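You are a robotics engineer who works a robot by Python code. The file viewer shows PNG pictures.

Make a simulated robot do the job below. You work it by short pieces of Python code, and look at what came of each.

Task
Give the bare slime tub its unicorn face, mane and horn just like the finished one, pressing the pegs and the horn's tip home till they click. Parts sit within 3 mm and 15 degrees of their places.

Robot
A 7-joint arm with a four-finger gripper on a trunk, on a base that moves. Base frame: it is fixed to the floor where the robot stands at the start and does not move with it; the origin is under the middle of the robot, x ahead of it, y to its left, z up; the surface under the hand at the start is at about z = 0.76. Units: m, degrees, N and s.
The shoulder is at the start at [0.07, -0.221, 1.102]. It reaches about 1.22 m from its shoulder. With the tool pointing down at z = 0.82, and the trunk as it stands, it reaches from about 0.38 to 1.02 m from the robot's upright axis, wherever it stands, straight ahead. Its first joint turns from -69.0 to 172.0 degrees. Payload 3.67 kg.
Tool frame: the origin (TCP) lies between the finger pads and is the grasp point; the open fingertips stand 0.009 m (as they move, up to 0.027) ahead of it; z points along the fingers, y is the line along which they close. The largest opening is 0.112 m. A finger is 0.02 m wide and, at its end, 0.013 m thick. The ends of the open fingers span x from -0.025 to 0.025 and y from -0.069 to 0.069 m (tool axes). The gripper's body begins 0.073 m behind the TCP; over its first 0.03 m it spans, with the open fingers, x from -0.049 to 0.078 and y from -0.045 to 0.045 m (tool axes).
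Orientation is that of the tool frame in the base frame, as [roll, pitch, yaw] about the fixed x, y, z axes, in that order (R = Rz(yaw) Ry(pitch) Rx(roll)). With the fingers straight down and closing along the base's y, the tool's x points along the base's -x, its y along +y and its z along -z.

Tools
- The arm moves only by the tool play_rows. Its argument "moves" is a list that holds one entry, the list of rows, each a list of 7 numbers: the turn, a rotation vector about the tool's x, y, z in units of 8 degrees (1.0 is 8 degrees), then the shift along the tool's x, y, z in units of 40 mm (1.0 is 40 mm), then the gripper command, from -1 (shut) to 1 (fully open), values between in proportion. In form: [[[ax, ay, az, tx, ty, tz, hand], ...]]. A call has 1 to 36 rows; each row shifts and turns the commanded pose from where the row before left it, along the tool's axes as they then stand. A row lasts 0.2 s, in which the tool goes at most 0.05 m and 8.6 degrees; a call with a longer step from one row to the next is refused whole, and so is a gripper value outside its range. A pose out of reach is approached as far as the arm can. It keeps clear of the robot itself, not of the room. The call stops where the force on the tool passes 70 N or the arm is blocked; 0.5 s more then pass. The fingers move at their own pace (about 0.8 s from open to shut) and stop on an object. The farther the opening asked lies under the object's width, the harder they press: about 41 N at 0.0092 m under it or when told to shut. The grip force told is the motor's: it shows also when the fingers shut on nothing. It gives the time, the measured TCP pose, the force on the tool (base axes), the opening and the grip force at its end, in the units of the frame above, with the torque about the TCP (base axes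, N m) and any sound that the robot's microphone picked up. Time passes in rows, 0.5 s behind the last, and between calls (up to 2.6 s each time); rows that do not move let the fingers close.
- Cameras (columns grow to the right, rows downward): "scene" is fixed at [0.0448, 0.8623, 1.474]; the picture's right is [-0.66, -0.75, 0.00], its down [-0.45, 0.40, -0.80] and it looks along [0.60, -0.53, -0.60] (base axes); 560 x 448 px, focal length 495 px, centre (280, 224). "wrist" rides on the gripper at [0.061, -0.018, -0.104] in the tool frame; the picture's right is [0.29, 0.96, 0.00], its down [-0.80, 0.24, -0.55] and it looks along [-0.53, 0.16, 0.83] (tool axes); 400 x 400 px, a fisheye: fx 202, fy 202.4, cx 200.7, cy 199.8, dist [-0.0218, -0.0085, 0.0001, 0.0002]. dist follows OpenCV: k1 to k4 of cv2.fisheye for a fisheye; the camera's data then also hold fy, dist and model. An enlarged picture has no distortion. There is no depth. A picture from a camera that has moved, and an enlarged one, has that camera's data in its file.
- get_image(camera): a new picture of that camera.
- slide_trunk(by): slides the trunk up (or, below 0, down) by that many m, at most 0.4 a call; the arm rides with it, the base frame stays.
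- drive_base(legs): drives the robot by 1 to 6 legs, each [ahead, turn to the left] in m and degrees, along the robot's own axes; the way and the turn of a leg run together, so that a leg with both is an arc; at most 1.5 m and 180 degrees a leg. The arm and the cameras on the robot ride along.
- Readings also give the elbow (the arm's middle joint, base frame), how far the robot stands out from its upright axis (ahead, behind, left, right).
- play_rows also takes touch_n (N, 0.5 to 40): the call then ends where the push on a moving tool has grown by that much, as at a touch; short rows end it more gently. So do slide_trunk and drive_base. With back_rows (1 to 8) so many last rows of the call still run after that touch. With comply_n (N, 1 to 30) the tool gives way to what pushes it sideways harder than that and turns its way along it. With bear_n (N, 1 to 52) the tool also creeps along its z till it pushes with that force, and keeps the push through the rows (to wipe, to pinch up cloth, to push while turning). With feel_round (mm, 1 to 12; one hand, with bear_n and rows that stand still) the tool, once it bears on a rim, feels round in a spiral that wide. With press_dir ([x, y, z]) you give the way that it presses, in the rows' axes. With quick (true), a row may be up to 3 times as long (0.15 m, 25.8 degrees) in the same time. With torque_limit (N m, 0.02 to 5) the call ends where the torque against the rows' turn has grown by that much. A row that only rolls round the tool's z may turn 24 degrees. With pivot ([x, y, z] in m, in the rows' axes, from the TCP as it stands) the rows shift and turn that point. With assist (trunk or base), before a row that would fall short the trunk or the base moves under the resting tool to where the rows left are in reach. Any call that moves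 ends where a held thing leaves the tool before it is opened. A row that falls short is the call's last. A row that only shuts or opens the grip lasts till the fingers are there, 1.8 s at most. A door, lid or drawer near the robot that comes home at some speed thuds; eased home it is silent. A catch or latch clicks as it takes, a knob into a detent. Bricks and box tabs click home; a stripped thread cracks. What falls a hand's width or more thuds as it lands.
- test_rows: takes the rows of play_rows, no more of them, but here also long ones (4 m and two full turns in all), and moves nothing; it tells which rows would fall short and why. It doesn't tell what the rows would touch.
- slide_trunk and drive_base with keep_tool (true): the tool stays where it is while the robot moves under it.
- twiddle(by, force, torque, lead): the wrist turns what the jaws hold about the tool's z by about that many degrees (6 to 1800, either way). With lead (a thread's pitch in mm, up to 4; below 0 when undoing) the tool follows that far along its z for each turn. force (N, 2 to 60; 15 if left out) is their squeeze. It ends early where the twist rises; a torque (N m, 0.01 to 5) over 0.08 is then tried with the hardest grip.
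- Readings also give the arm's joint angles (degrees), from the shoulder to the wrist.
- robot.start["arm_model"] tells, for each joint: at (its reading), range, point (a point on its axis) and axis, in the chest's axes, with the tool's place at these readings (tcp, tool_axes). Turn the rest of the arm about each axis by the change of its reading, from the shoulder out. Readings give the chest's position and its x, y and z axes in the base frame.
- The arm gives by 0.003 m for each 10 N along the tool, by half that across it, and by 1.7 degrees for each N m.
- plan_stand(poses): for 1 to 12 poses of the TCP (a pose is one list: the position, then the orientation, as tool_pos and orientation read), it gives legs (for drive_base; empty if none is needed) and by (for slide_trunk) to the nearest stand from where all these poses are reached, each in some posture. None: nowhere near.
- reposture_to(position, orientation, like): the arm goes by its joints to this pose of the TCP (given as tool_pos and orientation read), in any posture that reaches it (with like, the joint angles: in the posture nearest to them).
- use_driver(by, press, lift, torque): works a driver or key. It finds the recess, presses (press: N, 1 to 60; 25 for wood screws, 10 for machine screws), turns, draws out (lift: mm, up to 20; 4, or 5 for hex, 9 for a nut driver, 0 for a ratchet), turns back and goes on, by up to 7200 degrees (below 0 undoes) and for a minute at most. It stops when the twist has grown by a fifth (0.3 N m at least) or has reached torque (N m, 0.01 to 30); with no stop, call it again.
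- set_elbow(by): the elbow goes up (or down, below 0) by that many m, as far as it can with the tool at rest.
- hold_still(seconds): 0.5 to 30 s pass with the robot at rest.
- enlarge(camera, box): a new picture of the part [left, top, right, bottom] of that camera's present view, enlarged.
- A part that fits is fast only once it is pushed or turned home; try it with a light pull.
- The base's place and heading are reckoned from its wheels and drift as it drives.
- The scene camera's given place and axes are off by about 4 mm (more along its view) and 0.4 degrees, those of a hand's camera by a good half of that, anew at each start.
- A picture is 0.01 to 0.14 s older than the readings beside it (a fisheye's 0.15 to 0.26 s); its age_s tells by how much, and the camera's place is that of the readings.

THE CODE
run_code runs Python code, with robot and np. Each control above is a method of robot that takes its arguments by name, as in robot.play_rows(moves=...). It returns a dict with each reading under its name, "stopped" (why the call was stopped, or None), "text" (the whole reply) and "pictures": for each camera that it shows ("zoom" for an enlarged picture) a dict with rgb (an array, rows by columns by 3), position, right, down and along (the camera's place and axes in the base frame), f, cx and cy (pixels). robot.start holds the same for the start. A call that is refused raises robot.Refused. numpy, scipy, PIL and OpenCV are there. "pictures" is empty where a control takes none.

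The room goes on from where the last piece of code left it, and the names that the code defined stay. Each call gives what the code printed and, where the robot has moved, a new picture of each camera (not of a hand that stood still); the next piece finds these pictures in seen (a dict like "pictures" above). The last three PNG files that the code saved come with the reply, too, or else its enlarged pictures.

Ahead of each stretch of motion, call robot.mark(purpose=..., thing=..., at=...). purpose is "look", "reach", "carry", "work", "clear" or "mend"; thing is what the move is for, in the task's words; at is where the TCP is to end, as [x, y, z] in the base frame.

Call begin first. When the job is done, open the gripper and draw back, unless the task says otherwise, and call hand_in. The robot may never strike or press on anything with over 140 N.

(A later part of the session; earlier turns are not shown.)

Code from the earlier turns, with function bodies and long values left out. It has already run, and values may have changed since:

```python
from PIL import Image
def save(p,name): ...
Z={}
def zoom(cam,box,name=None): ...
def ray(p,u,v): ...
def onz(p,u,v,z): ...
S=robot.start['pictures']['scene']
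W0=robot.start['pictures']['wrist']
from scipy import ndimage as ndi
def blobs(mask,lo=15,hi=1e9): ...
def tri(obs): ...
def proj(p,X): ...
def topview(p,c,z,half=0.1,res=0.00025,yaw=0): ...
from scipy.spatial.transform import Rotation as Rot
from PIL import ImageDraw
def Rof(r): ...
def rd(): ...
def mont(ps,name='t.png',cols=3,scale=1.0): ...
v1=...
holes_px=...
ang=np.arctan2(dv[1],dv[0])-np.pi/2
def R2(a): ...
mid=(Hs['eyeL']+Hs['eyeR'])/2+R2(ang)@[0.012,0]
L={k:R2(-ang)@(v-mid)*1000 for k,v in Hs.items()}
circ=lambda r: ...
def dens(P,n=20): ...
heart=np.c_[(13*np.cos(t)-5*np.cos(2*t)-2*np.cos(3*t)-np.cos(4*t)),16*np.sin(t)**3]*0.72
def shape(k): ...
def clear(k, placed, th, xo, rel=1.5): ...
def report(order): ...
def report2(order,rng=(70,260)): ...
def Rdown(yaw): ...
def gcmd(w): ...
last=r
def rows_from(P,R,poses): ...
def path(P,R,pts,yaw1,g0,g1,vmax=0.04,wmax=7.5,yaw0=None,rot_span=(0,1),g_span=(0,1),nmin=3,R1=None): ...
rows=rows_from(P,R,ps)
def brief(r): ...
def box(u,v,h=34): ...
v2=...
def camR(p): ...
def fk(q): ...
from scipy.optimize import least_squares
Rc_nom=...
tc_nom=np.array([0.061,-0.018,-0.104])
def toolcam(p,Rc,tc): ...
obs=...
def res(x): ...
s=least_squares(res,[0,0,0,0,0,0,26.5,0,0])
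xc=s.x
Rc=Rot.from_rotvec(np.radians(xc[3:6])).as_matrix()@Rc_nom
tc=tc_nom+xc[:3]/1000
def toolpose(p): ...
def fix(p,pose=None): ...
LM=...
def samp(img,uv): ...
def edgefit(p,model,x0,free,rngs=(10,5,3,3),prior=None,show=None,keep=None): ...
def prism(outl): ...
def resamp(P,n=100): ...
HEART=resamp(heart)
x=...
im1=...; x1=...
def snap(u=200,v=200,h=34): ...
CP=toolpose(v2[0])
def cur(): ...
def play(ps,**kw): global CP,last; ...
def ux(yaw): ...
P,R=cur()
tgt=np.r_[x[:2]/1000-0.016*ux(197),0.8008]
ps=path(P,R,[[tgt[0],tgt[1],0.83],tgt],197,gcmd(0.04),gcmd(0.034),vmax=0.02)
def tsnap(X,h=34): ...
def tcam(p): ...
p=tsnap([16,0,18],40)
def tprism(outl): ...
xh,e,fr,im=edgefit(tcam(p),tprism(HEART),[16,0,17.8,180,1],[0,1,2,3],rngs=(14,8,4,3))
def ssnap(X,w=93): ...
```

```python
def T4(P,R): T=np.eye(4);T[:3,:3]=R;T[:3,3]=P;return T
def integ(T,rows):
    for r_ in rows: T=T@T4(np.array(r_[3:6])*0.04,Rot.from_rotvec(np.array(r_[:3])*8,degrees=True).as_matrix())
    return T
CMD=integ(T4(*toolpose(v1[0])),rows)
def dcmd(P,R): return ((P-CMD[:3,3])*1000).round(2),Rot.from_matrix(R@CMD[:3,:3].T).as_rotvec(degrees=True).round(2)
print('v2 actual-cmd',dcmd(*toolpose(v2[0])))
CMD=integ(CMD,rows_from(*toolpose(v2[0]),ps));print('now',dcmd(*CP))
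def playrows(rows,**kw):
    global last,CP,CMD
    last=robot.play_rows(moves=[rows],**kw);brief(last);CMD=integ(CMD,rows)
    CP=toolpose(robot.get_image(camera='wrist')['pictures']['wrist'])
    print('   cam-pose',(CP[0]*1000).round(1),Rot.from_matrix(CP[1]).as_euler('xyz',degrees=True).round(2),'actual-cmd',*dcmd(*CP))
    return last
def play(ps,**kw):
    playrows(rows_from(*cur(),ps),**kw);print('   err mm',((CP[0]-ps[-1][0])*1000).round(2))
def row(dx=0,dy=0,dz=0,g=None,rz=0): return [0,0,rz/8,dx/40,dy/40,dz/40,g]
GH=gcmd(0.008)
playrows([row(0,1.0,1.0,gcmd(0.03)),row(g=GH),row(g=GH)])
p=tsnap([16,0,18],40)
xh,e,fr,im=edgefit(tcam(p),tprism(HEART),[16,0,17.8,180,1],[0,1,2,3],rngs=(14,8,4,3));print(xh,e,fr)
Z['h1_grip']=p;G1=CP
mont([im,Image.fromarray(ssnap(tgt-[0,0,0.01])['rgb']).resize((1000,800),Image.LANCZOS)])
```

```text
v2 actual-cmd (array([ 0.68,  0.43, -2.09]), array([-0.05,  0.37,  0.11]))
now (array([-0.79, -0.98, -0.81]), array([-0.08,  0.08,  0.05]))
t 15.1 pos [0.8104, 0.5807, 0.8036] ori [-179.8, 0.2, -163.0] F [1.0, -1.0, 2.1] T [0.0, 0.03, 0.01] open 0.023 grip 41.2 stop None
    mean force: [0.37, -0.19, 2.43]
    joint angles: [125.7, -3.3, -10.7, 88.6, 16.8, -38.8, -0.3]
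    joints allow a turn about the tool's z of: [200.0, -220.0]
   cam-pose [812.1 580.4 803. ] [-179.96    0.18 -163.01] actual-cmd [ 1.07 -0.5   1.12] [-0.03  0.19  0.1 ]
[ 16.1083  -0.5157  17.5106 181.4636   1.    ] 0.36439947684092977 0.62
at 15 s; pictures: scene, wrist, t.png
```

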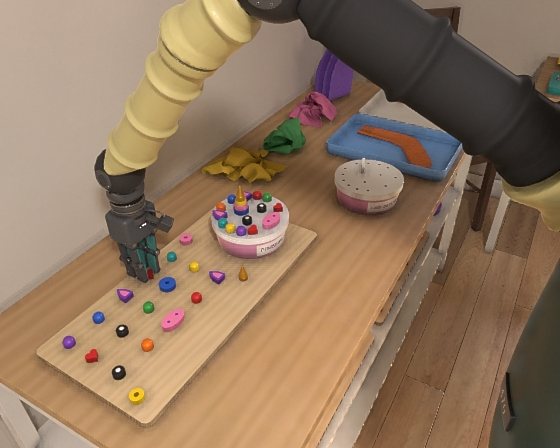

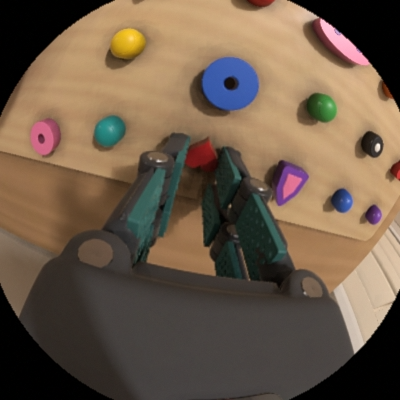

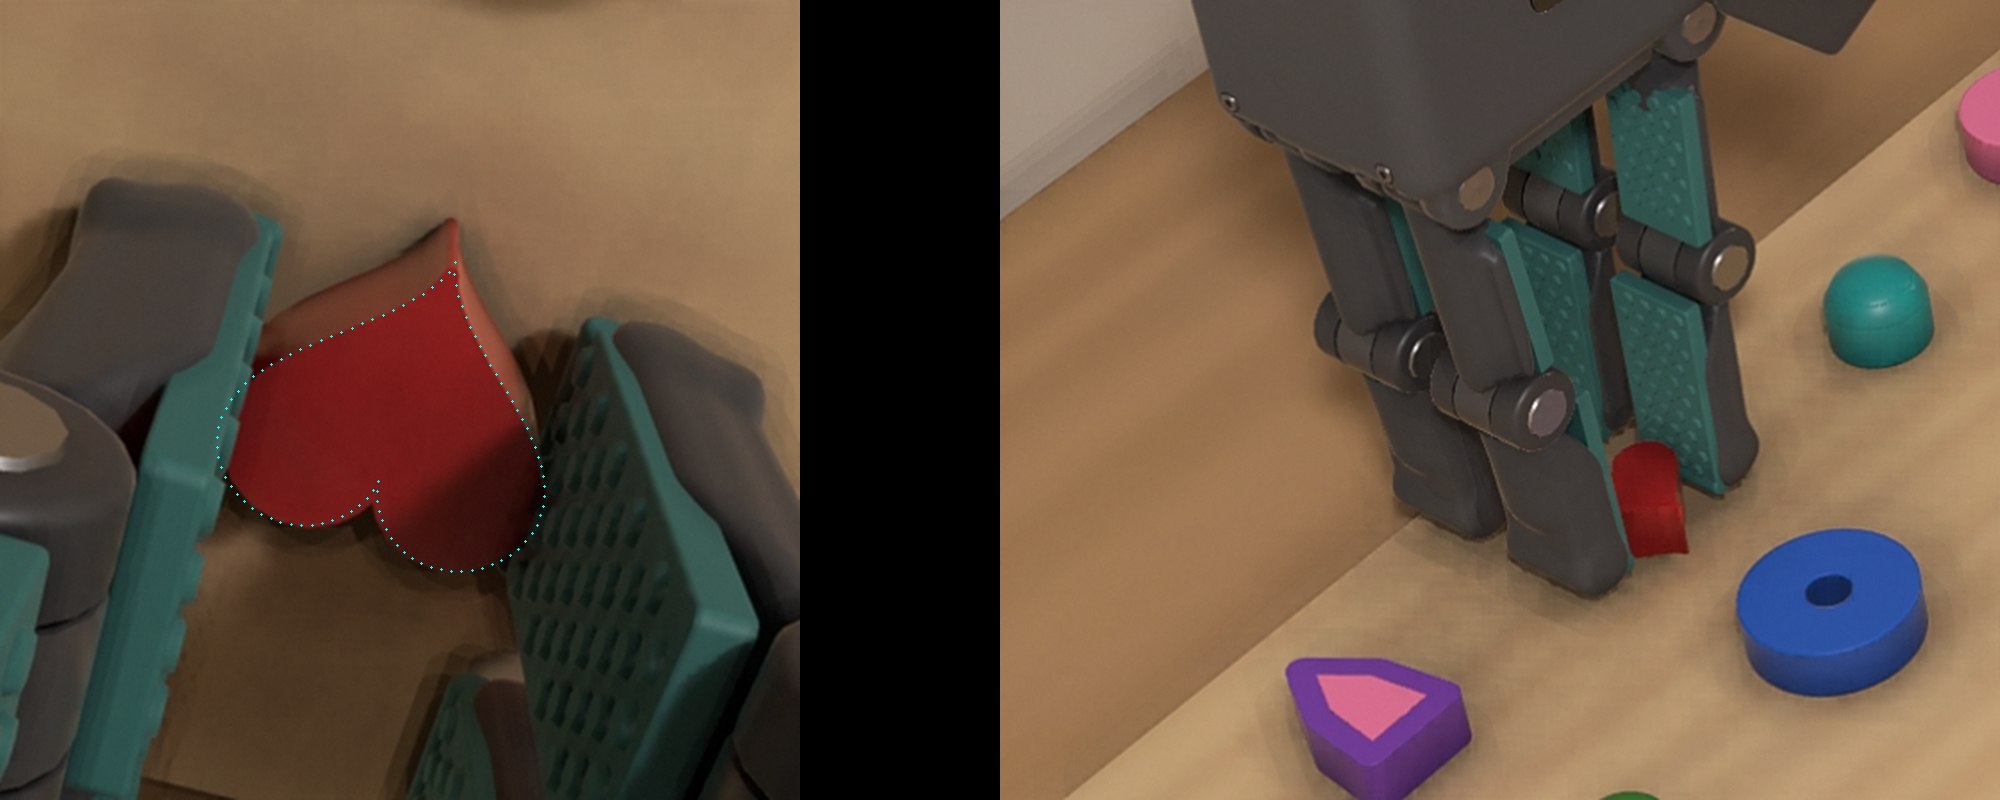

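```python
A_=np.array([onz(Z['e'],373,274,0.783),onz(Z['e'],329,317,0.783),onz(Z['e'],64,354,0.783),onz(Z['f'],335,240,0.783),onz(Z['d'],462,229,0.803),onz(Z['e'],319,99,0.781)])[:,:2]
B_=np.array([onz(fix(v1[2]),237,180,0.783),onz(fix(v1[2]),288,208.5,0.783),onz(fix(v1[4]),82,204,0.783),onz(fix(v1[4]),303,177,0.783),onz(fix(v1[0]),177,140,0.803),onz(fix(v1[1]),292,192,0.781)])[:,:2]
so=least_squares(lambda x:((A_@R2(x[2]).T+x[:2])-B_).ravel(),[0,0,0]);print(so.x,np.degrees(so.x[2]),(so.fun*1000).round(1))
s2w=lambda q:R2(so.x[2])@q+so.x[:2]
TUB=np.r_[s2w(mid)*1000,820,np.degrees(ang+so.x[2])];print(TUB)
def holew(k): return (TUB[:2]+R2(np.radians(TUB[3]))@L[k])/1000
def cur(): return CMD[:3,3].copy(),CMD[:3,:3].copy()
P,R=cur();yaw=180+TUB[3]
tgt=np.r_[holew('heartL')-0.016*ux(yaw),0.90]
ps=path(P,R,[P+[0,0,0.03]],197,GH,GH,vmax=0.015)
P1,R1,_=ps[-1]
def lift_then(P,R,h,pts,yaw,g,vmax=0.048,**kw):
    y0=np.degrees(np.arctan2(R[1,0],R[0,0]))%360
    up=[(P+[0,0,h*f],R,g) for f in (0.15,0.5,1.0)]
    rest=path(up[-1][0],R,pts,yaw,g,g,vmax=vmax,**kw)
    return up,rest
ps=path(P,R,[[P[0],P[1],0.99],[tgt[0],tgt[1],0.99],tgt],yaw,GH,GH,vmax=0.045,rot_span=(0.2,0.85))
print(len(ps));print(np.array([q[0] for q in ps]).round(3))
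print(robot.test_rows(moves=[rows_from(P,R,ps)])['text'])
```

```text
[ 0.01    0.0098 -0.0015] -0.08787809981575152 [-0.2  0.5 -0.4  0.5  0.  -0.5  0.7 -0.8  0.5 -0.  -0.6  0.3]
[704.6485   0.8392 820.      -4.22  ]
21
[[0.811 0.581 0.809]
 [0.811 0.581 0.83 ]
 [0.811 0.581 0.866]
 [0.811 0.581 0.908]
 [0.809 0.571 0.949]
 [0.802 0.543 0.979]
 [0.792 0.503 0.99 ]
 [0.782 0.462 0.99 ]
 [0.772 0.421 0.99 ]
 [0.761 0.38  0.99 ]
 [0.751 0.338 0.99 ]
 [0.741 0.297 0.99 ]
 [0.731 0.256 0.99 ]
 [0.721 0.214 0.99 ]
 [0.71  0.173 0.99 ]
 [0.7   0.132 0.99 ]
 [0.69  0.091 0.985]
 [0.682 0.057 0.963]
 [0.68  0.051 0.928]
 [0.68  0.051 0.907]
 [0.68  0.051 0.9  ]]
every row is in reach
at 15 s; pictures: scene, wrist
```

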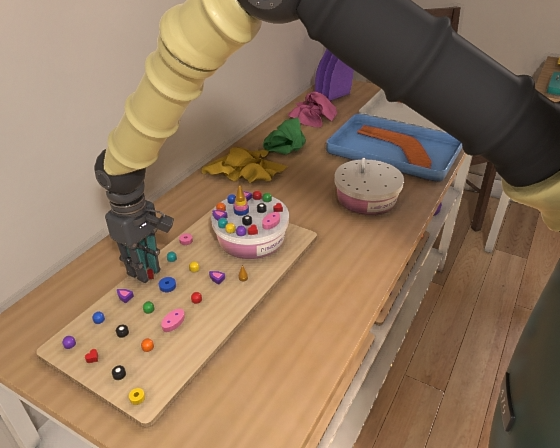

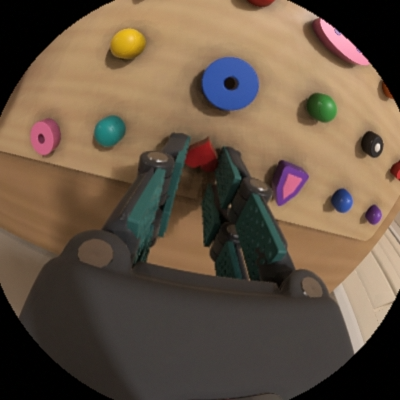

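```python
robot.mark(purpose='carry',thing='heart cheek peg',at=[float(tgt[0]),float(tgt[1]),0.85])
playrows([row(dz=-3,g=GH),row(dz=-6,g=GH),row(dz=-9,g=GH),row(dz=-12,g=GH),row(dz=-10,g=GH)])
p=tsnap([16,0,18],40)
xh,e,fr,im=edgefit(tcam(p),tprism(HEART),[16,0,17.8,180,1],[0,1,2,3],rngs=(14,8,4,3));print(xh,e,fr)
Z['h1_lift']=p;sp=ssnap([0.787,0.567,0.79]);Z['h1_lift_s']=sp
mont([im,Image.fromarray(sp['rgb']).resize((1000,800),Image.LANCZOS)])
```

```text
t 16.7 pos [0.8116, 0.5804, 0.8418] ori [179.9, 0.1, -163.0] F [-0.7, 0.2, 0.1] T [0.03, 0.01, -0.02] open 0.023 grip 40.6 stop None
    joint angles: [128.8, -3.6, -11.0, 89.0, 16.2, -41.5, 0.1]
    joints allow a turn about the tool's z of: [130.0, -220.0]
   cam-pose [812.  580.5 841.7] [-179.89    0.08 -163.08] actual-cmd [ 1.24 -0.31 -0.21] [-0.13  0.26  0.03]
[ 15.9399  -0.4473  18.0181 181.7322   1.    ] 0.45760606089136524 0.63
at 17 s; pictures: scene, wrist, t.png
```

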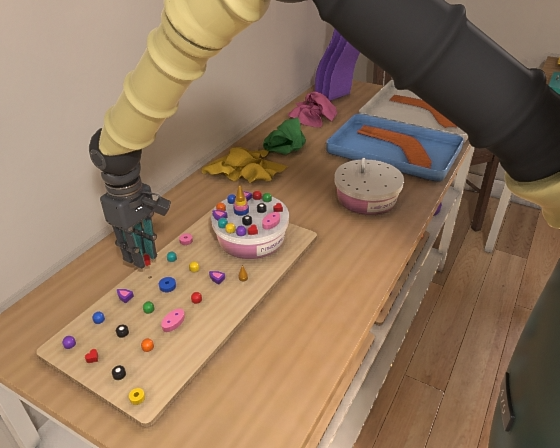

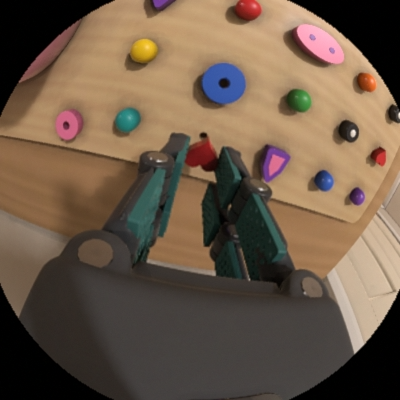

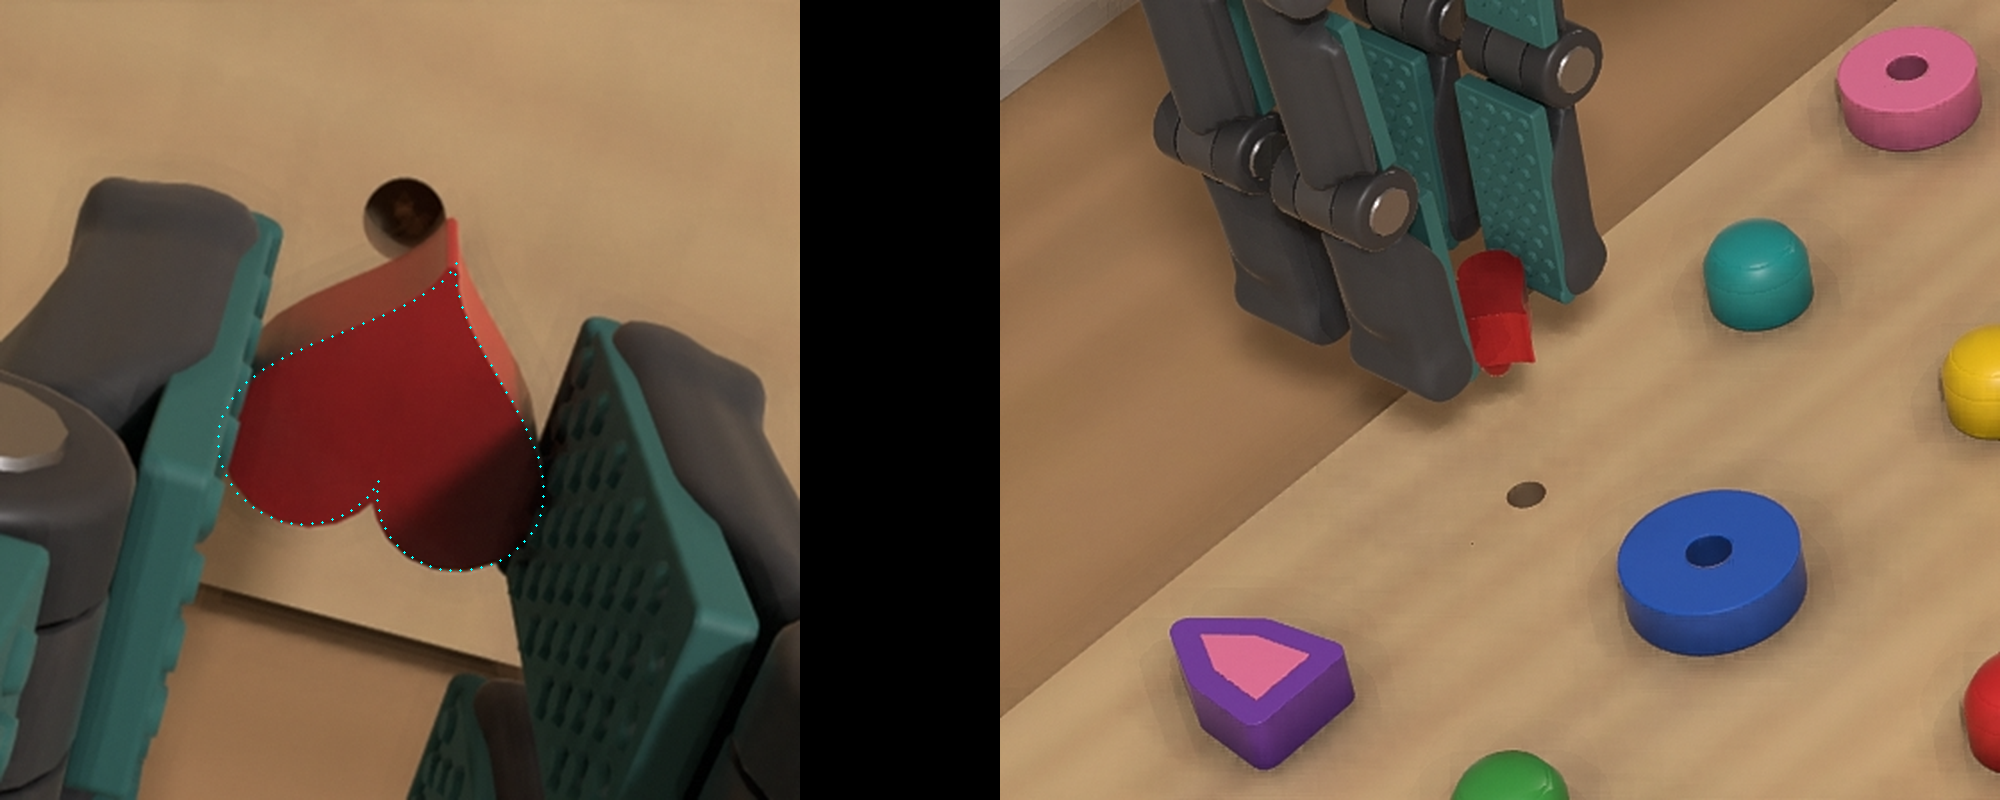

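```python
CIRC=resamp(circ(1.0),60)
hx,e,fr,im=edgefit(tcam(p),tprism(CIRC),[*onz(tcam(p),202,109,0.070)[:2]*1000,70,0,3.5],[0,1,4],rngs=(6,4,3));print('hole in tool',hx,e,fr)
xs,e,fr,im2=edgefit(Z['e'],prism(HEART),[*onz(Z['e'],213,48,0.783)[:2]*1000,783,17,1],[0,1,3,4],rngs=(6,4,3,2));print('heart scene',xs,e,fr)
hs,e,fr,im3=edgefit(sp,prism(CIRC),[*onz(sp,294.5,277,0.771)[:2]*1000,771,17,3.5],[0,1,4],rngs=(4,3,2));print('hole scene',hs,e,fr)
print('pin in heart frame',R2(-np.radians(17))@(hs[:2]-xs[:2]))
for zz in (0.811,0.806,0.803,0.80,0.797): print(zz,proj(sp,np.r_[hs[:2]/1000,zz]))
print('heart tip top/bottom',proj(sp,np.r_[(xs[:2]+R2(np.radians(17))@[-12.2,0])/1000,0.823]),proj(sp,np.r_[(xs[:2]+R2(np.radians(17))@[-12.2,0])/1000,0.811]))
Image.fromarray(sp['rgb'][130:230,230:330]).resize((800,800),Image.LANCZOS).save('t2.png')
P,R=cur()
ps=path(P,R,[[P[0],P[1],0.98],[tgt[0],tgt[1],0.98],tgt],yaw,GH,GH,vmax=0.047,rot_span=(0.1,0.85))
play(ps)
```

```text
hole in tool [16.2344  0.7599 70.      0.      3.6931] 0.26193904551116093 0.8
heart scene [783.9223 569.9267 783.      18.4158   1.0084] 0.23381784314596193 0.94
hole scene [782.8734 569.487  771.      17.       3.6928] 0.014037887085387266 1.0
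pin in heart frame [-1.1316 -0.1138]
0.811 [275.3695 189.6061]
0.806 [277.7729 200.7125]
0.803 [279.208  207.3442]
0.8 [280.6379 213.952 ]
0.797 [282.0627 220.536 ]
heart tip top/bottom [293.8498 174.3503] [299.528  201.3247]
t 21.1 pos [0.679, 0.052, 0.9] ori [-179.9, -0.1, 176.0] F [0.3, 1.0, 0.3] T [0.01, -0.01, -0.02] open 0.023 grip 40.4 stop None
    joint angles: [156.9, 22.0, -46.5, 120.2, 5.5, -28.6, -17.6]
    joints allow a turn about the tool's z of: [240.0, -190.0]
   cam-pose [679.6  52.1 900.3] [-179.88   -0.15  176.02] actual-cmd [-0.61  1.14  0.31] [-0.11  0.16  0.24]
   err mm [-0.61  1.14  0.31]
at 21 s; pictures: scene, wrist, t2.png
```

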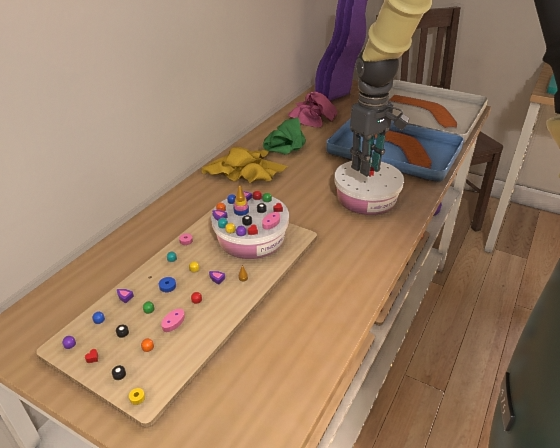

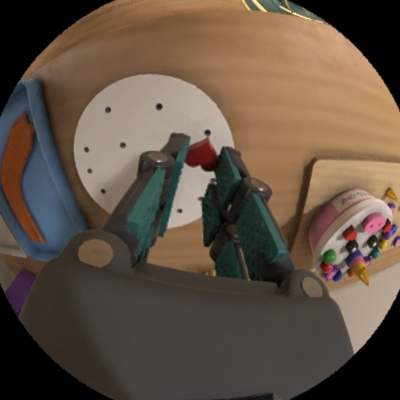

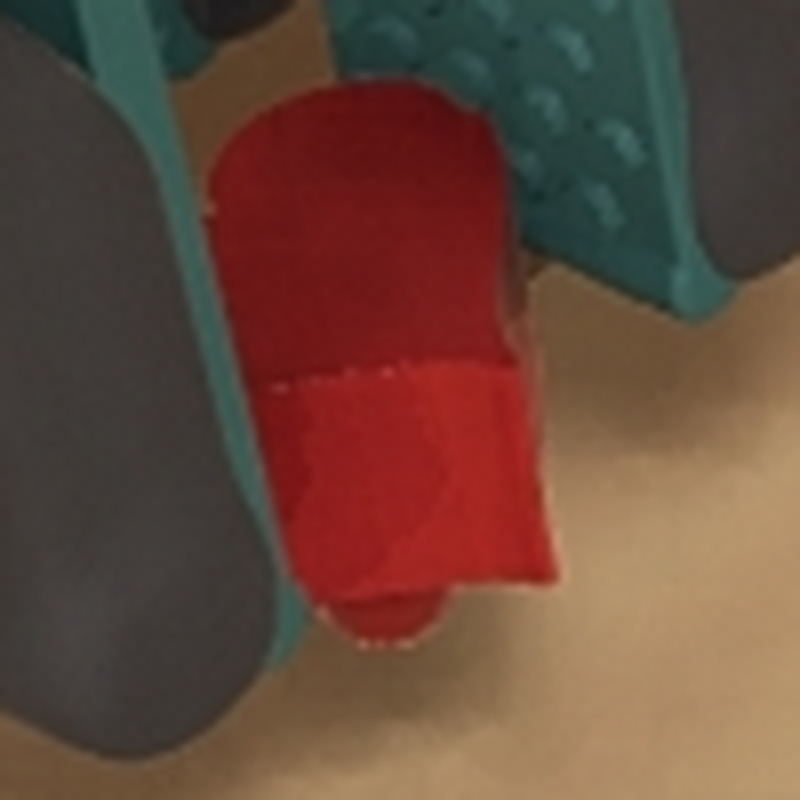

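```python
def lid_obs(T,Pt,Rt,skip=(),verbose=False):
    """T: tub (x,y,z,yaw) in world mm; returns hole observations in tool-camera pictures"""
    out={};pics={}
    for k in L:
        if k=='post' or k in skip: continue
        X=np.r_[T[:2]+R2(np.radians(T[3]))@L[k],T[2]]/1000;Xt=Rt.T@(X-Pt)
        uv=proj(tcam(W0),Xt)
        if not(20<uv[0]<380 and 20<uv[1]<262): continue
        p=tcam(snap(uv[0],uv[1],22));pics[k]=p
        u0=proj(p,Xt);g=p['rgb'].astype(float).mean(2)
        rad=np.linalg.norm(proj(p,Xt+[0.0033,0,0])-u0)*.5+np.linalg.norm(proj(p,Xt+[0,0.0033,0])-u0)*.5
        bgv=np.percentile(g,80);m=ndi.binary_fill_holes(g<0.62*bgv)
        c=[b for b in blobs(m,0.35*np.pi*rad**2,1.5*np.pi*rad**2) if np.hypot(b[0]-u0[0],b[1]-u0[1])<3*rad]
        if not c: continue
        b=min(c,key=lambda b:np.hypot(b[0]-u0[0],b[1]-u0[1]))
        x,e,fr,im=edgefit(p,tprism(CIRC),[*onz(p,b[0],b[1],Xt[2])[:2]*1000,Xt[2]*1000,0,3.3],[0,1,4],rngs=(7,4,3))
        if verbose: print(k,x.round(2),round(e,2),round(fr,2))
        if fr>0.5 and 2.9<x[4]<3.9: out[k]=(p,*proj(p,x[:3]/1000))
        pics[k]=im.resize((400,400))
    return out,pics
P,R=cur()
ob,pics=lid_obs(TUB,P,R,verbose=True)
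mont(list(pics.values()),cols=5,scale=0.8)
```

```text
earL [-75.85   1.15  80.     0.     3.34] 0.02 1.0
earR [-75.56 -91.11  80.     0.     3.34] 0.02 1.0
red [ -53.38 -109.55   80.      0.      3.33] 0.06 1.0
green [ -28.43 -114.65   80.      0.      3.32] 0.02 1.0
heartR [ 17.84 -94.05  80.     0.     3.34] 0.03 1.0
muzzle [ 30.05 -44.88  80.     0.     3.35] 0.03 1.0
eyeR [-15.04 -72.6   80.     0.     3.34] 0.09 1.0
at 21 s; pictures: t.png
```

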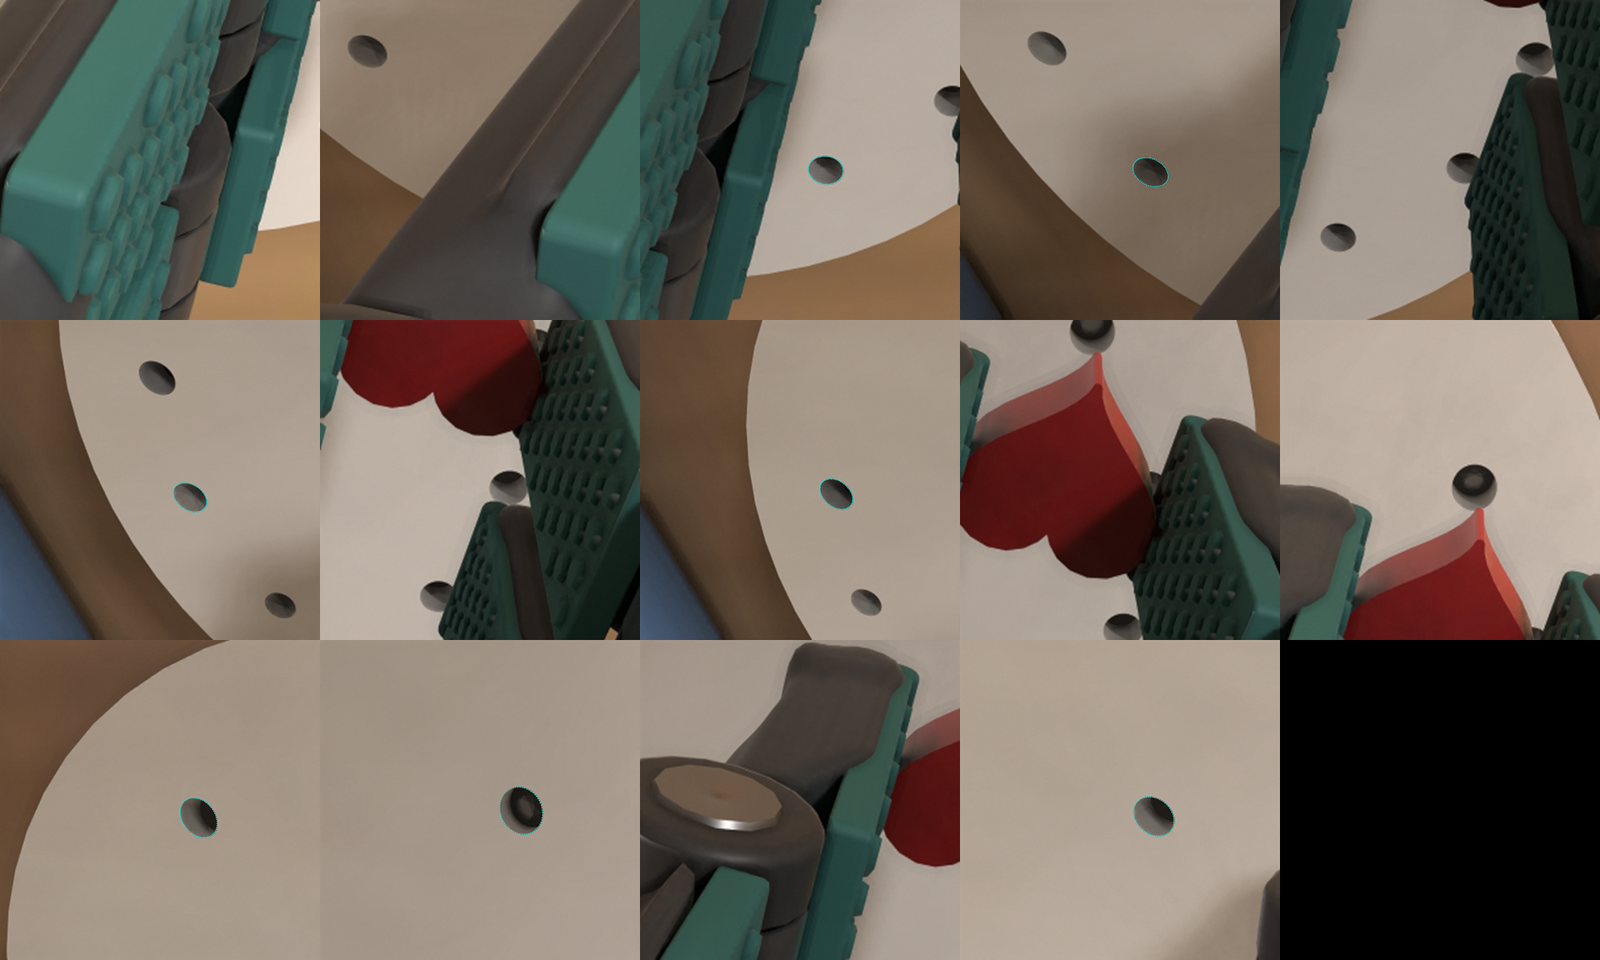

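```python
pol=lambda a:68*np.array([np.cos(np.radians(a)),np.sin(np.radians(a))])
L.update(orange=pol(17),blue=pol(-17),teal=pol(68),red=pol(-68),yellow=pol(89),green=pol(-89),purple=pol(110),earL=np.array([47.,45]),earR=np.array([47.,-45]),heartL=np.array([-44.,48]),heartR=np.array([-44.,-48]),eyeL=np.array([-12.,27]),eyeR=np.array([-12.,-27]),muzzle=np.array([-56.,0]))
def lidT(x): # lid pose in tool frame: x,y,z mm, yaw, tiltx, tilty
    return T4(np.array(x[:3])/1000,Rot.from_rotvec(np.radians([x[4],x[5],0])).as_matrix()@Rdown(x[3]))
def lidfit(ob,x0,tilt=0.4):
    def f(x):
        T=lidT(x);o=[]
        for k,(p,u,v) in ob.items():
            X=T[:3,:3]@np.r_[L[k]/1000,0]+T[:3,3]
            o+=list((proj(p,X)-[u,v])/p['f']*np.dot(X-p['position'],p['along'])*1000/0.08)
        return np.r_[o,x[4]/tilt,x[5]/tilt]
    s=least_squares(f,x0,loss='soft_l1');return s.x,(s.fun[:-2]*0.08)
def tub_in_tool(T,P,R):
    M=np.linalg.inv(T4(P,R))@T4(T[:3]/1000,R2_3(T[3]));return np.r_[M[:3,3]*1000,np.degrees(np.arctan2(M[1,0],M[0,0])),0,0]
def R2_3(a): return Rot.from_euler('z',a,degrees=True).as_matrix()
xl,rs=lidfit(ob,tub_in_tool(TUB,P,R));print(xl,rs.round(2))
def lidpt(xl,k,h=0): T=lidT(xl);return (T[:3,:3]@np.r_[L[k]/1000,h/1000]+T[:3,3])*1000
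print('heartL in tool',lidpt(xl,'heartL'))
def hole_obs(xl,k):
    Xt=lidpt(xl,k);p=tcam(tsnap(Xt,22))
    x,e,fr,im=edgefit(p,tprism(CIRC),[*Xt,0,3.27],[0,1],rngs=(6,4,3));return x,e,fr,im,p
x,e,fr,im,p=hole_obs(xl,'heartL');print(x,e,fr)
ph=tsnap([16,0,18],40)
xh,e,fr,im2=edgefit(tcam(ph),tprism(HEART),[16,0,17.8,180,1],[0,1,2,3],rngs=(8,4,3));print(xh,e,fr)
Tw=T4(P,R)@lidT(xl);print(Tw[:3,3],Rot.from_matrix(Tw[:3,:3]).as_euler('xyz',degrees=True))
mont([im,im2])
```

```text
[-25.1658 -44.2069  75.3796 180.069   -0.1629  -0.059 ] [ 0.03 -0.   -0.03 -0.03 -0.04 -0.01  0.05  0.04 -0.01  0.01  0.01  0.   -0.   -0.01]
heartL in tool [18.7764  3.8459 75.2883]
[18.7817  3.8402 75.2883  0.      3.27  ] 0.23330255818940068 0.9666666666666667
[ 16.1326  -0.5423  17.4796 181.3737   1.    ] 0.5255844759196874 0.54
[0.7021 0.0051 0.8246] [ 0.1629 -0.0588 -4.289 ]
at 21 s; pictures: t.png
```

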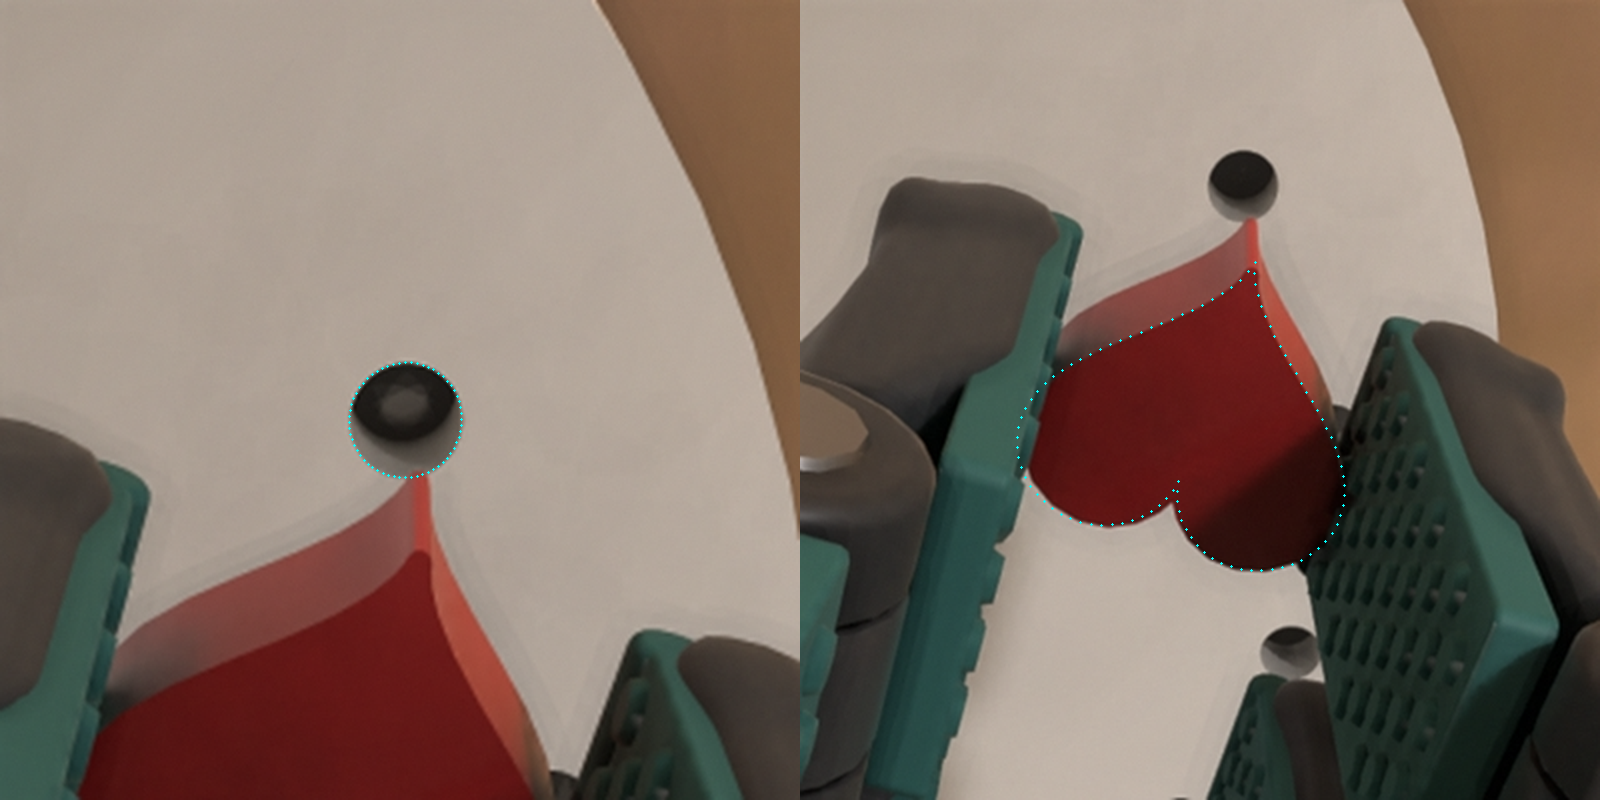

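```python
def settub(xl):
    global TUB
    Tw=CMD@lidT(xl);TUB=np.r_[Tw[:3,3]*1000,np.degrees(np.arctan2(Tw[1,0],Tw[0,0]))]
settub(xl)
def toolpose_for(k,pin,zb,gap,yaw):
    """TCP so that pin (tool xy mm) is over hole k, head bottom (tool z zb) gap mm over lid"""
    R=Rdown(yaw);h=np.r_[holew(k),(TUB[2]+gap)/1000]
    return h-R@np.r_[pin,zb]/1000
pin=np.array([17.0,-0.4]);zb=29.7
yaw=180+TUB[3]+1.4
# check sign: part yaw in world
Mh=Rdown(yaw)@Rdown(181.4);print('heart world yaw',np.degrees(np.arctan2(Mh[1,0],Mh[0,0])),TUB[3])
tgt=toolpose_for('heartL',pin,zb,11,yaw)
P,R=cur();ps=path(P,R,[[tgt[0],tgt[1],0.882],tgt],yaw,GH,GH,vmax=0.015)
play(ps)
def lid_meas(skip=(),verbose=False):
    P,R=cur();x0=tub_in_tool(TUB,P,R)
    ob,pics=lid_obs(TUB,P,R,skip=skip)
    xl,rs=lidfit(ob,x0);print('lid',list(ob),xl.round(2),'maxres',abs(rs).max().round(2),'shift',(xl-x0).round(2))
    return xl
xl=lid_meas();print('heartL in tool',lidpt(xl,'heartL'))
sp=ssnap([0.655,0.045,0.835]);Image.fromarray(sp['rgb']).resize((1120,896),Image.LANCZOS).save('t.png')
```

```text
heart world yaw -4.289031463957077 -4.289031463957066
t 22.4 pos [0.6788, 0.0549, 0.8675] ori [179.9, -0.1, 177.1] F [0.6, 0.3, 0.6] T [0.02, -0.01, -0.02] open 0.023 grip 41.2 stop None
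    joint angles: [154.6, 24.5, -44.9, 120.5, 5.2, -25.1, -18.3]
    joints allow a turn about the tool's z of: [240.0, -190.0]
   cam-pose [678.5  54.6 866.5] [179.8   -0.08 177.24] actual-cmd [-0.31 -1.15  1.16] [0.2  0.07 0.13]
   err mm [-0.31 -1.15  1.16]
lid ['earL', 'earR', 'teal', 'red', 'green', 'heartR', 'muzzle', 'eyeR'] [ -25.41  -49.45   41.48 -178.66    0.03   -0.14] maxres 0.08 shift [ 0.4   0.01  0.78 -0.06  0.03 -0.14]
heartL in tool [17.4566 -0.4401 41.6099]
at 22 s; pictures: scene, wrist, t.png
```

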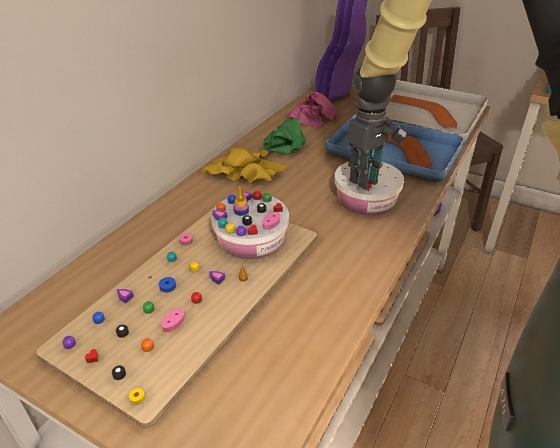

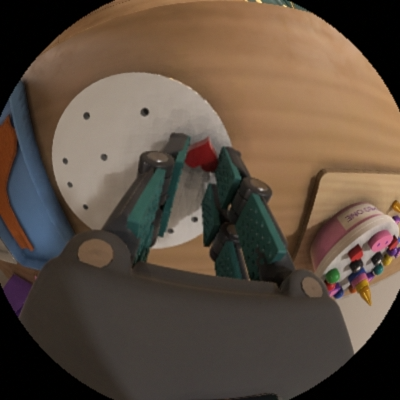

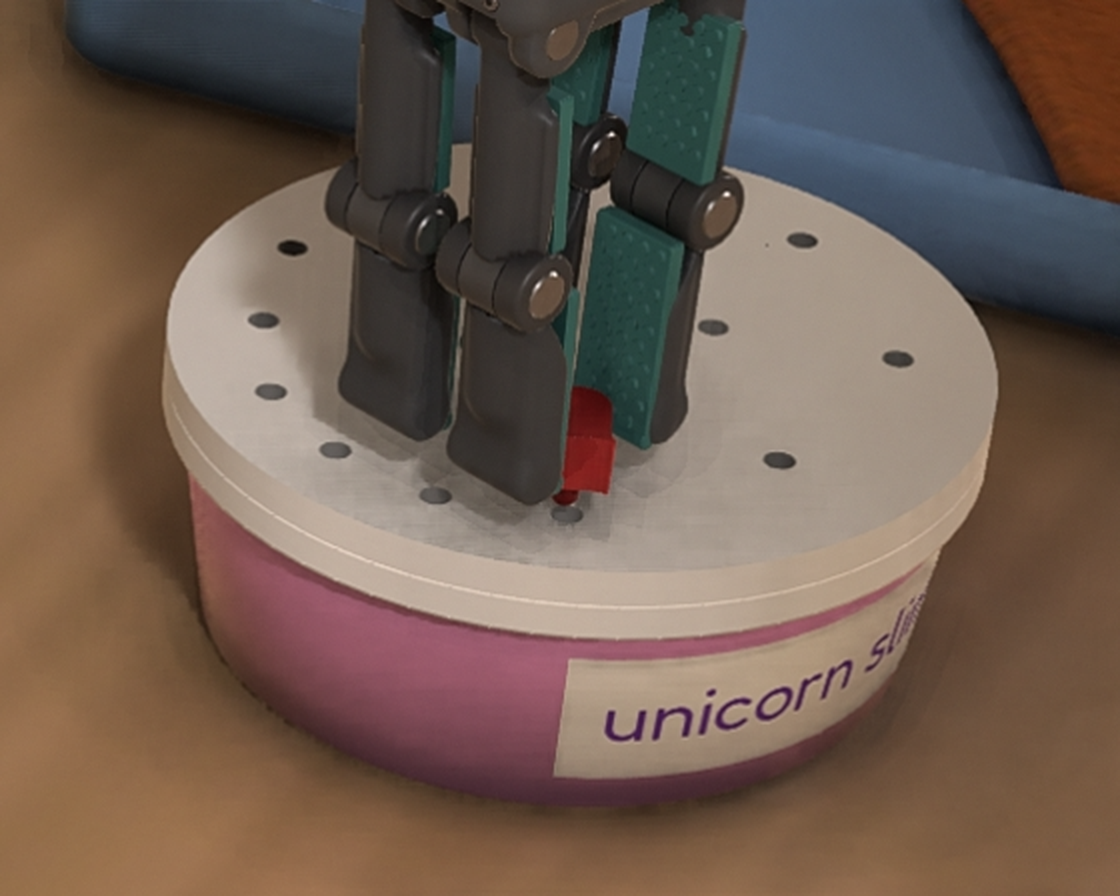

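```python
robot.mark(purpose='work',thing='heart cheek peg',at=[float(tgt[0]),float(tgt[1]),0.853])
playrows([row(0.4,0,2.5,GH)]+[row(dz=2.5,g=GH)]*3+[row(dz=1.5,g=GH)]*4,touch_n=14)
xl=lid_meas();print('heartL in tool',lidpt(xl,'heartL'))
ph=tsnap([16,0,18],40)
xh,e,fr,im2=edgefit(tcam(ph),tprism(HEART),[16,0,17.8,180,1],[0,1,2,3],rngs=(8,4,3));print(xh,e,fr)
sp=ssnap([0.655,0.045,0.835]);mont([im2,Image.fromarray(sp['rgb']).resize((1000,800),Image.LANCZOS)])
```

```text
t 24.6 pos [0.678, 0.0555, 0.8556] ori [-179.9, -0.3, 177.2] F [-0.9, 0.9, 1.8] T [-0.06, 0.0, -0.06] open 0.023 grip 40.5 stop stopped in row 8: the force on the tool changed by as much as was asked; the commanded pose now lies on the row's line, as far along as the tool got
    joint angles: [153.6, 25.1, -44.5, 120.4, 5.2, -24.3, -18.1]
    joints allow a turn about the tool's z of: [240.0, -200.0]
    heard: snap
    stopped in row 8: the force on the tool changed by as much as was asked; the commanded pose now lies on the row's line, as far along as the tool got
   cam-pose [678.5  55.  855.5] [-179.88   -0.29  177.18] actual-cmd [ 0.08 -0.79  6.13] [-0.1   0.3   0.07]
lid ['earL', 'earR', 'teal', 'red', 'green', 'heartR', 'muzzle', 'eyeR'] [ -26.34  -48.89   31.86 -178.66   -0.19   -0.24] maxres 0.08 shift [-0.13  0.57  7.16 -0.06 -0.19 -0.24]
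heartL in tool [16.5221  0.1277 31.8728]
[ 16.0197  -0.5183  17.7113 181.625    1.    ] 0.36219574444902797 0.69
at 25 s; pictures: scene, wrist, t.png
```

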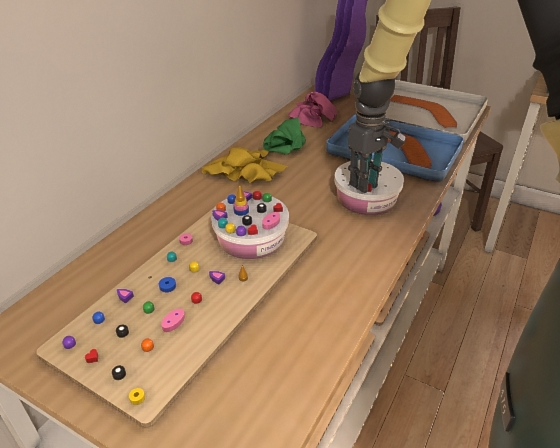

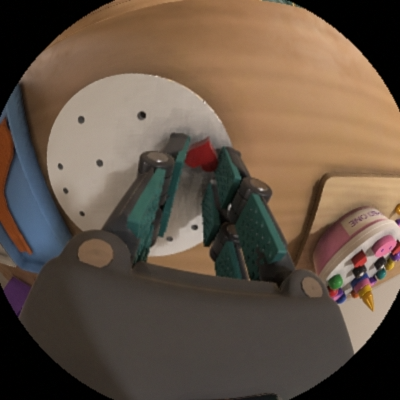

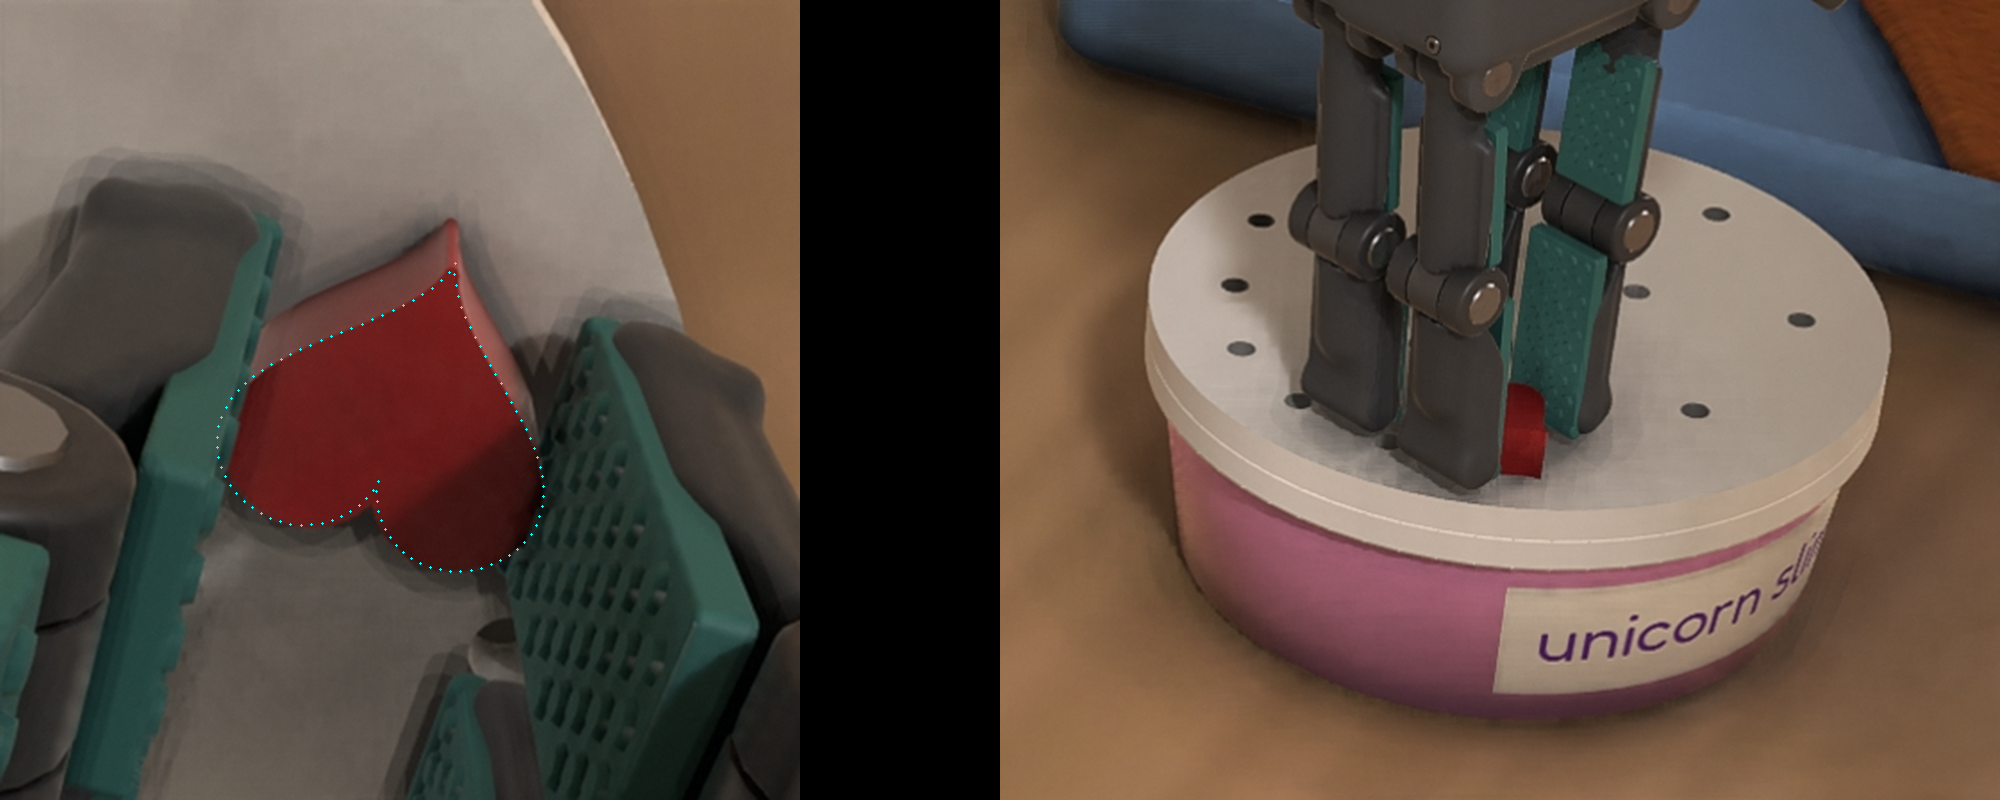

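```python
pt=tcam(tsnap([28,0,25],17));
im=Image.fromarray(pt['rgb']).resize((800,800),Image.LANCZOS);d=ImageDraw.Draw(im)
for zz,c in ((xh[2],'cyan'),(xh[2]+12,'yellow'),(31.87,'blue')):
    x_=xh.copy();x_[2]=zz
    for q in proj(pt,tprism(HEART)(x_)[0])*2+.5: d.ellipse([q[0]-1.5,q[1]-1.5,q[0]+1.5,q[1]+1.5],fill=c)
# scene: lid pose in the scene frame
def scene_lid(pic,obs):
    def f(x):
        return np.concatenate([proj(pic,np.r_[x[:2]+R2(np.radians(x[3]))@L[k],x[2]]/1000)-uv for k,uv in obs.items()])
    s=least_squares(f,[695,-8,823,-4]);return s.x,abs(s.fun).max()
SL,e=scene_lid(Z['b2'],holes_px);print(SL,e)
im2=Image.fromarray(sp['rgb'][180:300,240:360]).resize((840,840),Image.LANCZOS);d=ImageDraw.Draw(im2)
c=SL[:2]+R2(np.radians(SL[3]))@(L['heartL']+[0.6,0])
for zz,cc in ((SL[2],'cyan'),(SL[2]+12,'yellow')):
    for q in (proj(sp,prism(HEART)([*c,zz,SL[3],1])[0])-[240,180]+.5)*7: d.ellipse([q[0]-1.5,q[1]-1.5,q[0]+1.5,q[1]+1.5],fill=cc)
mont([im,im2])
```

```text
[691.1242  -3.0892 823.5015  -4.1418] 0.8002645077681052
at 25 s; pictures: t.png
```

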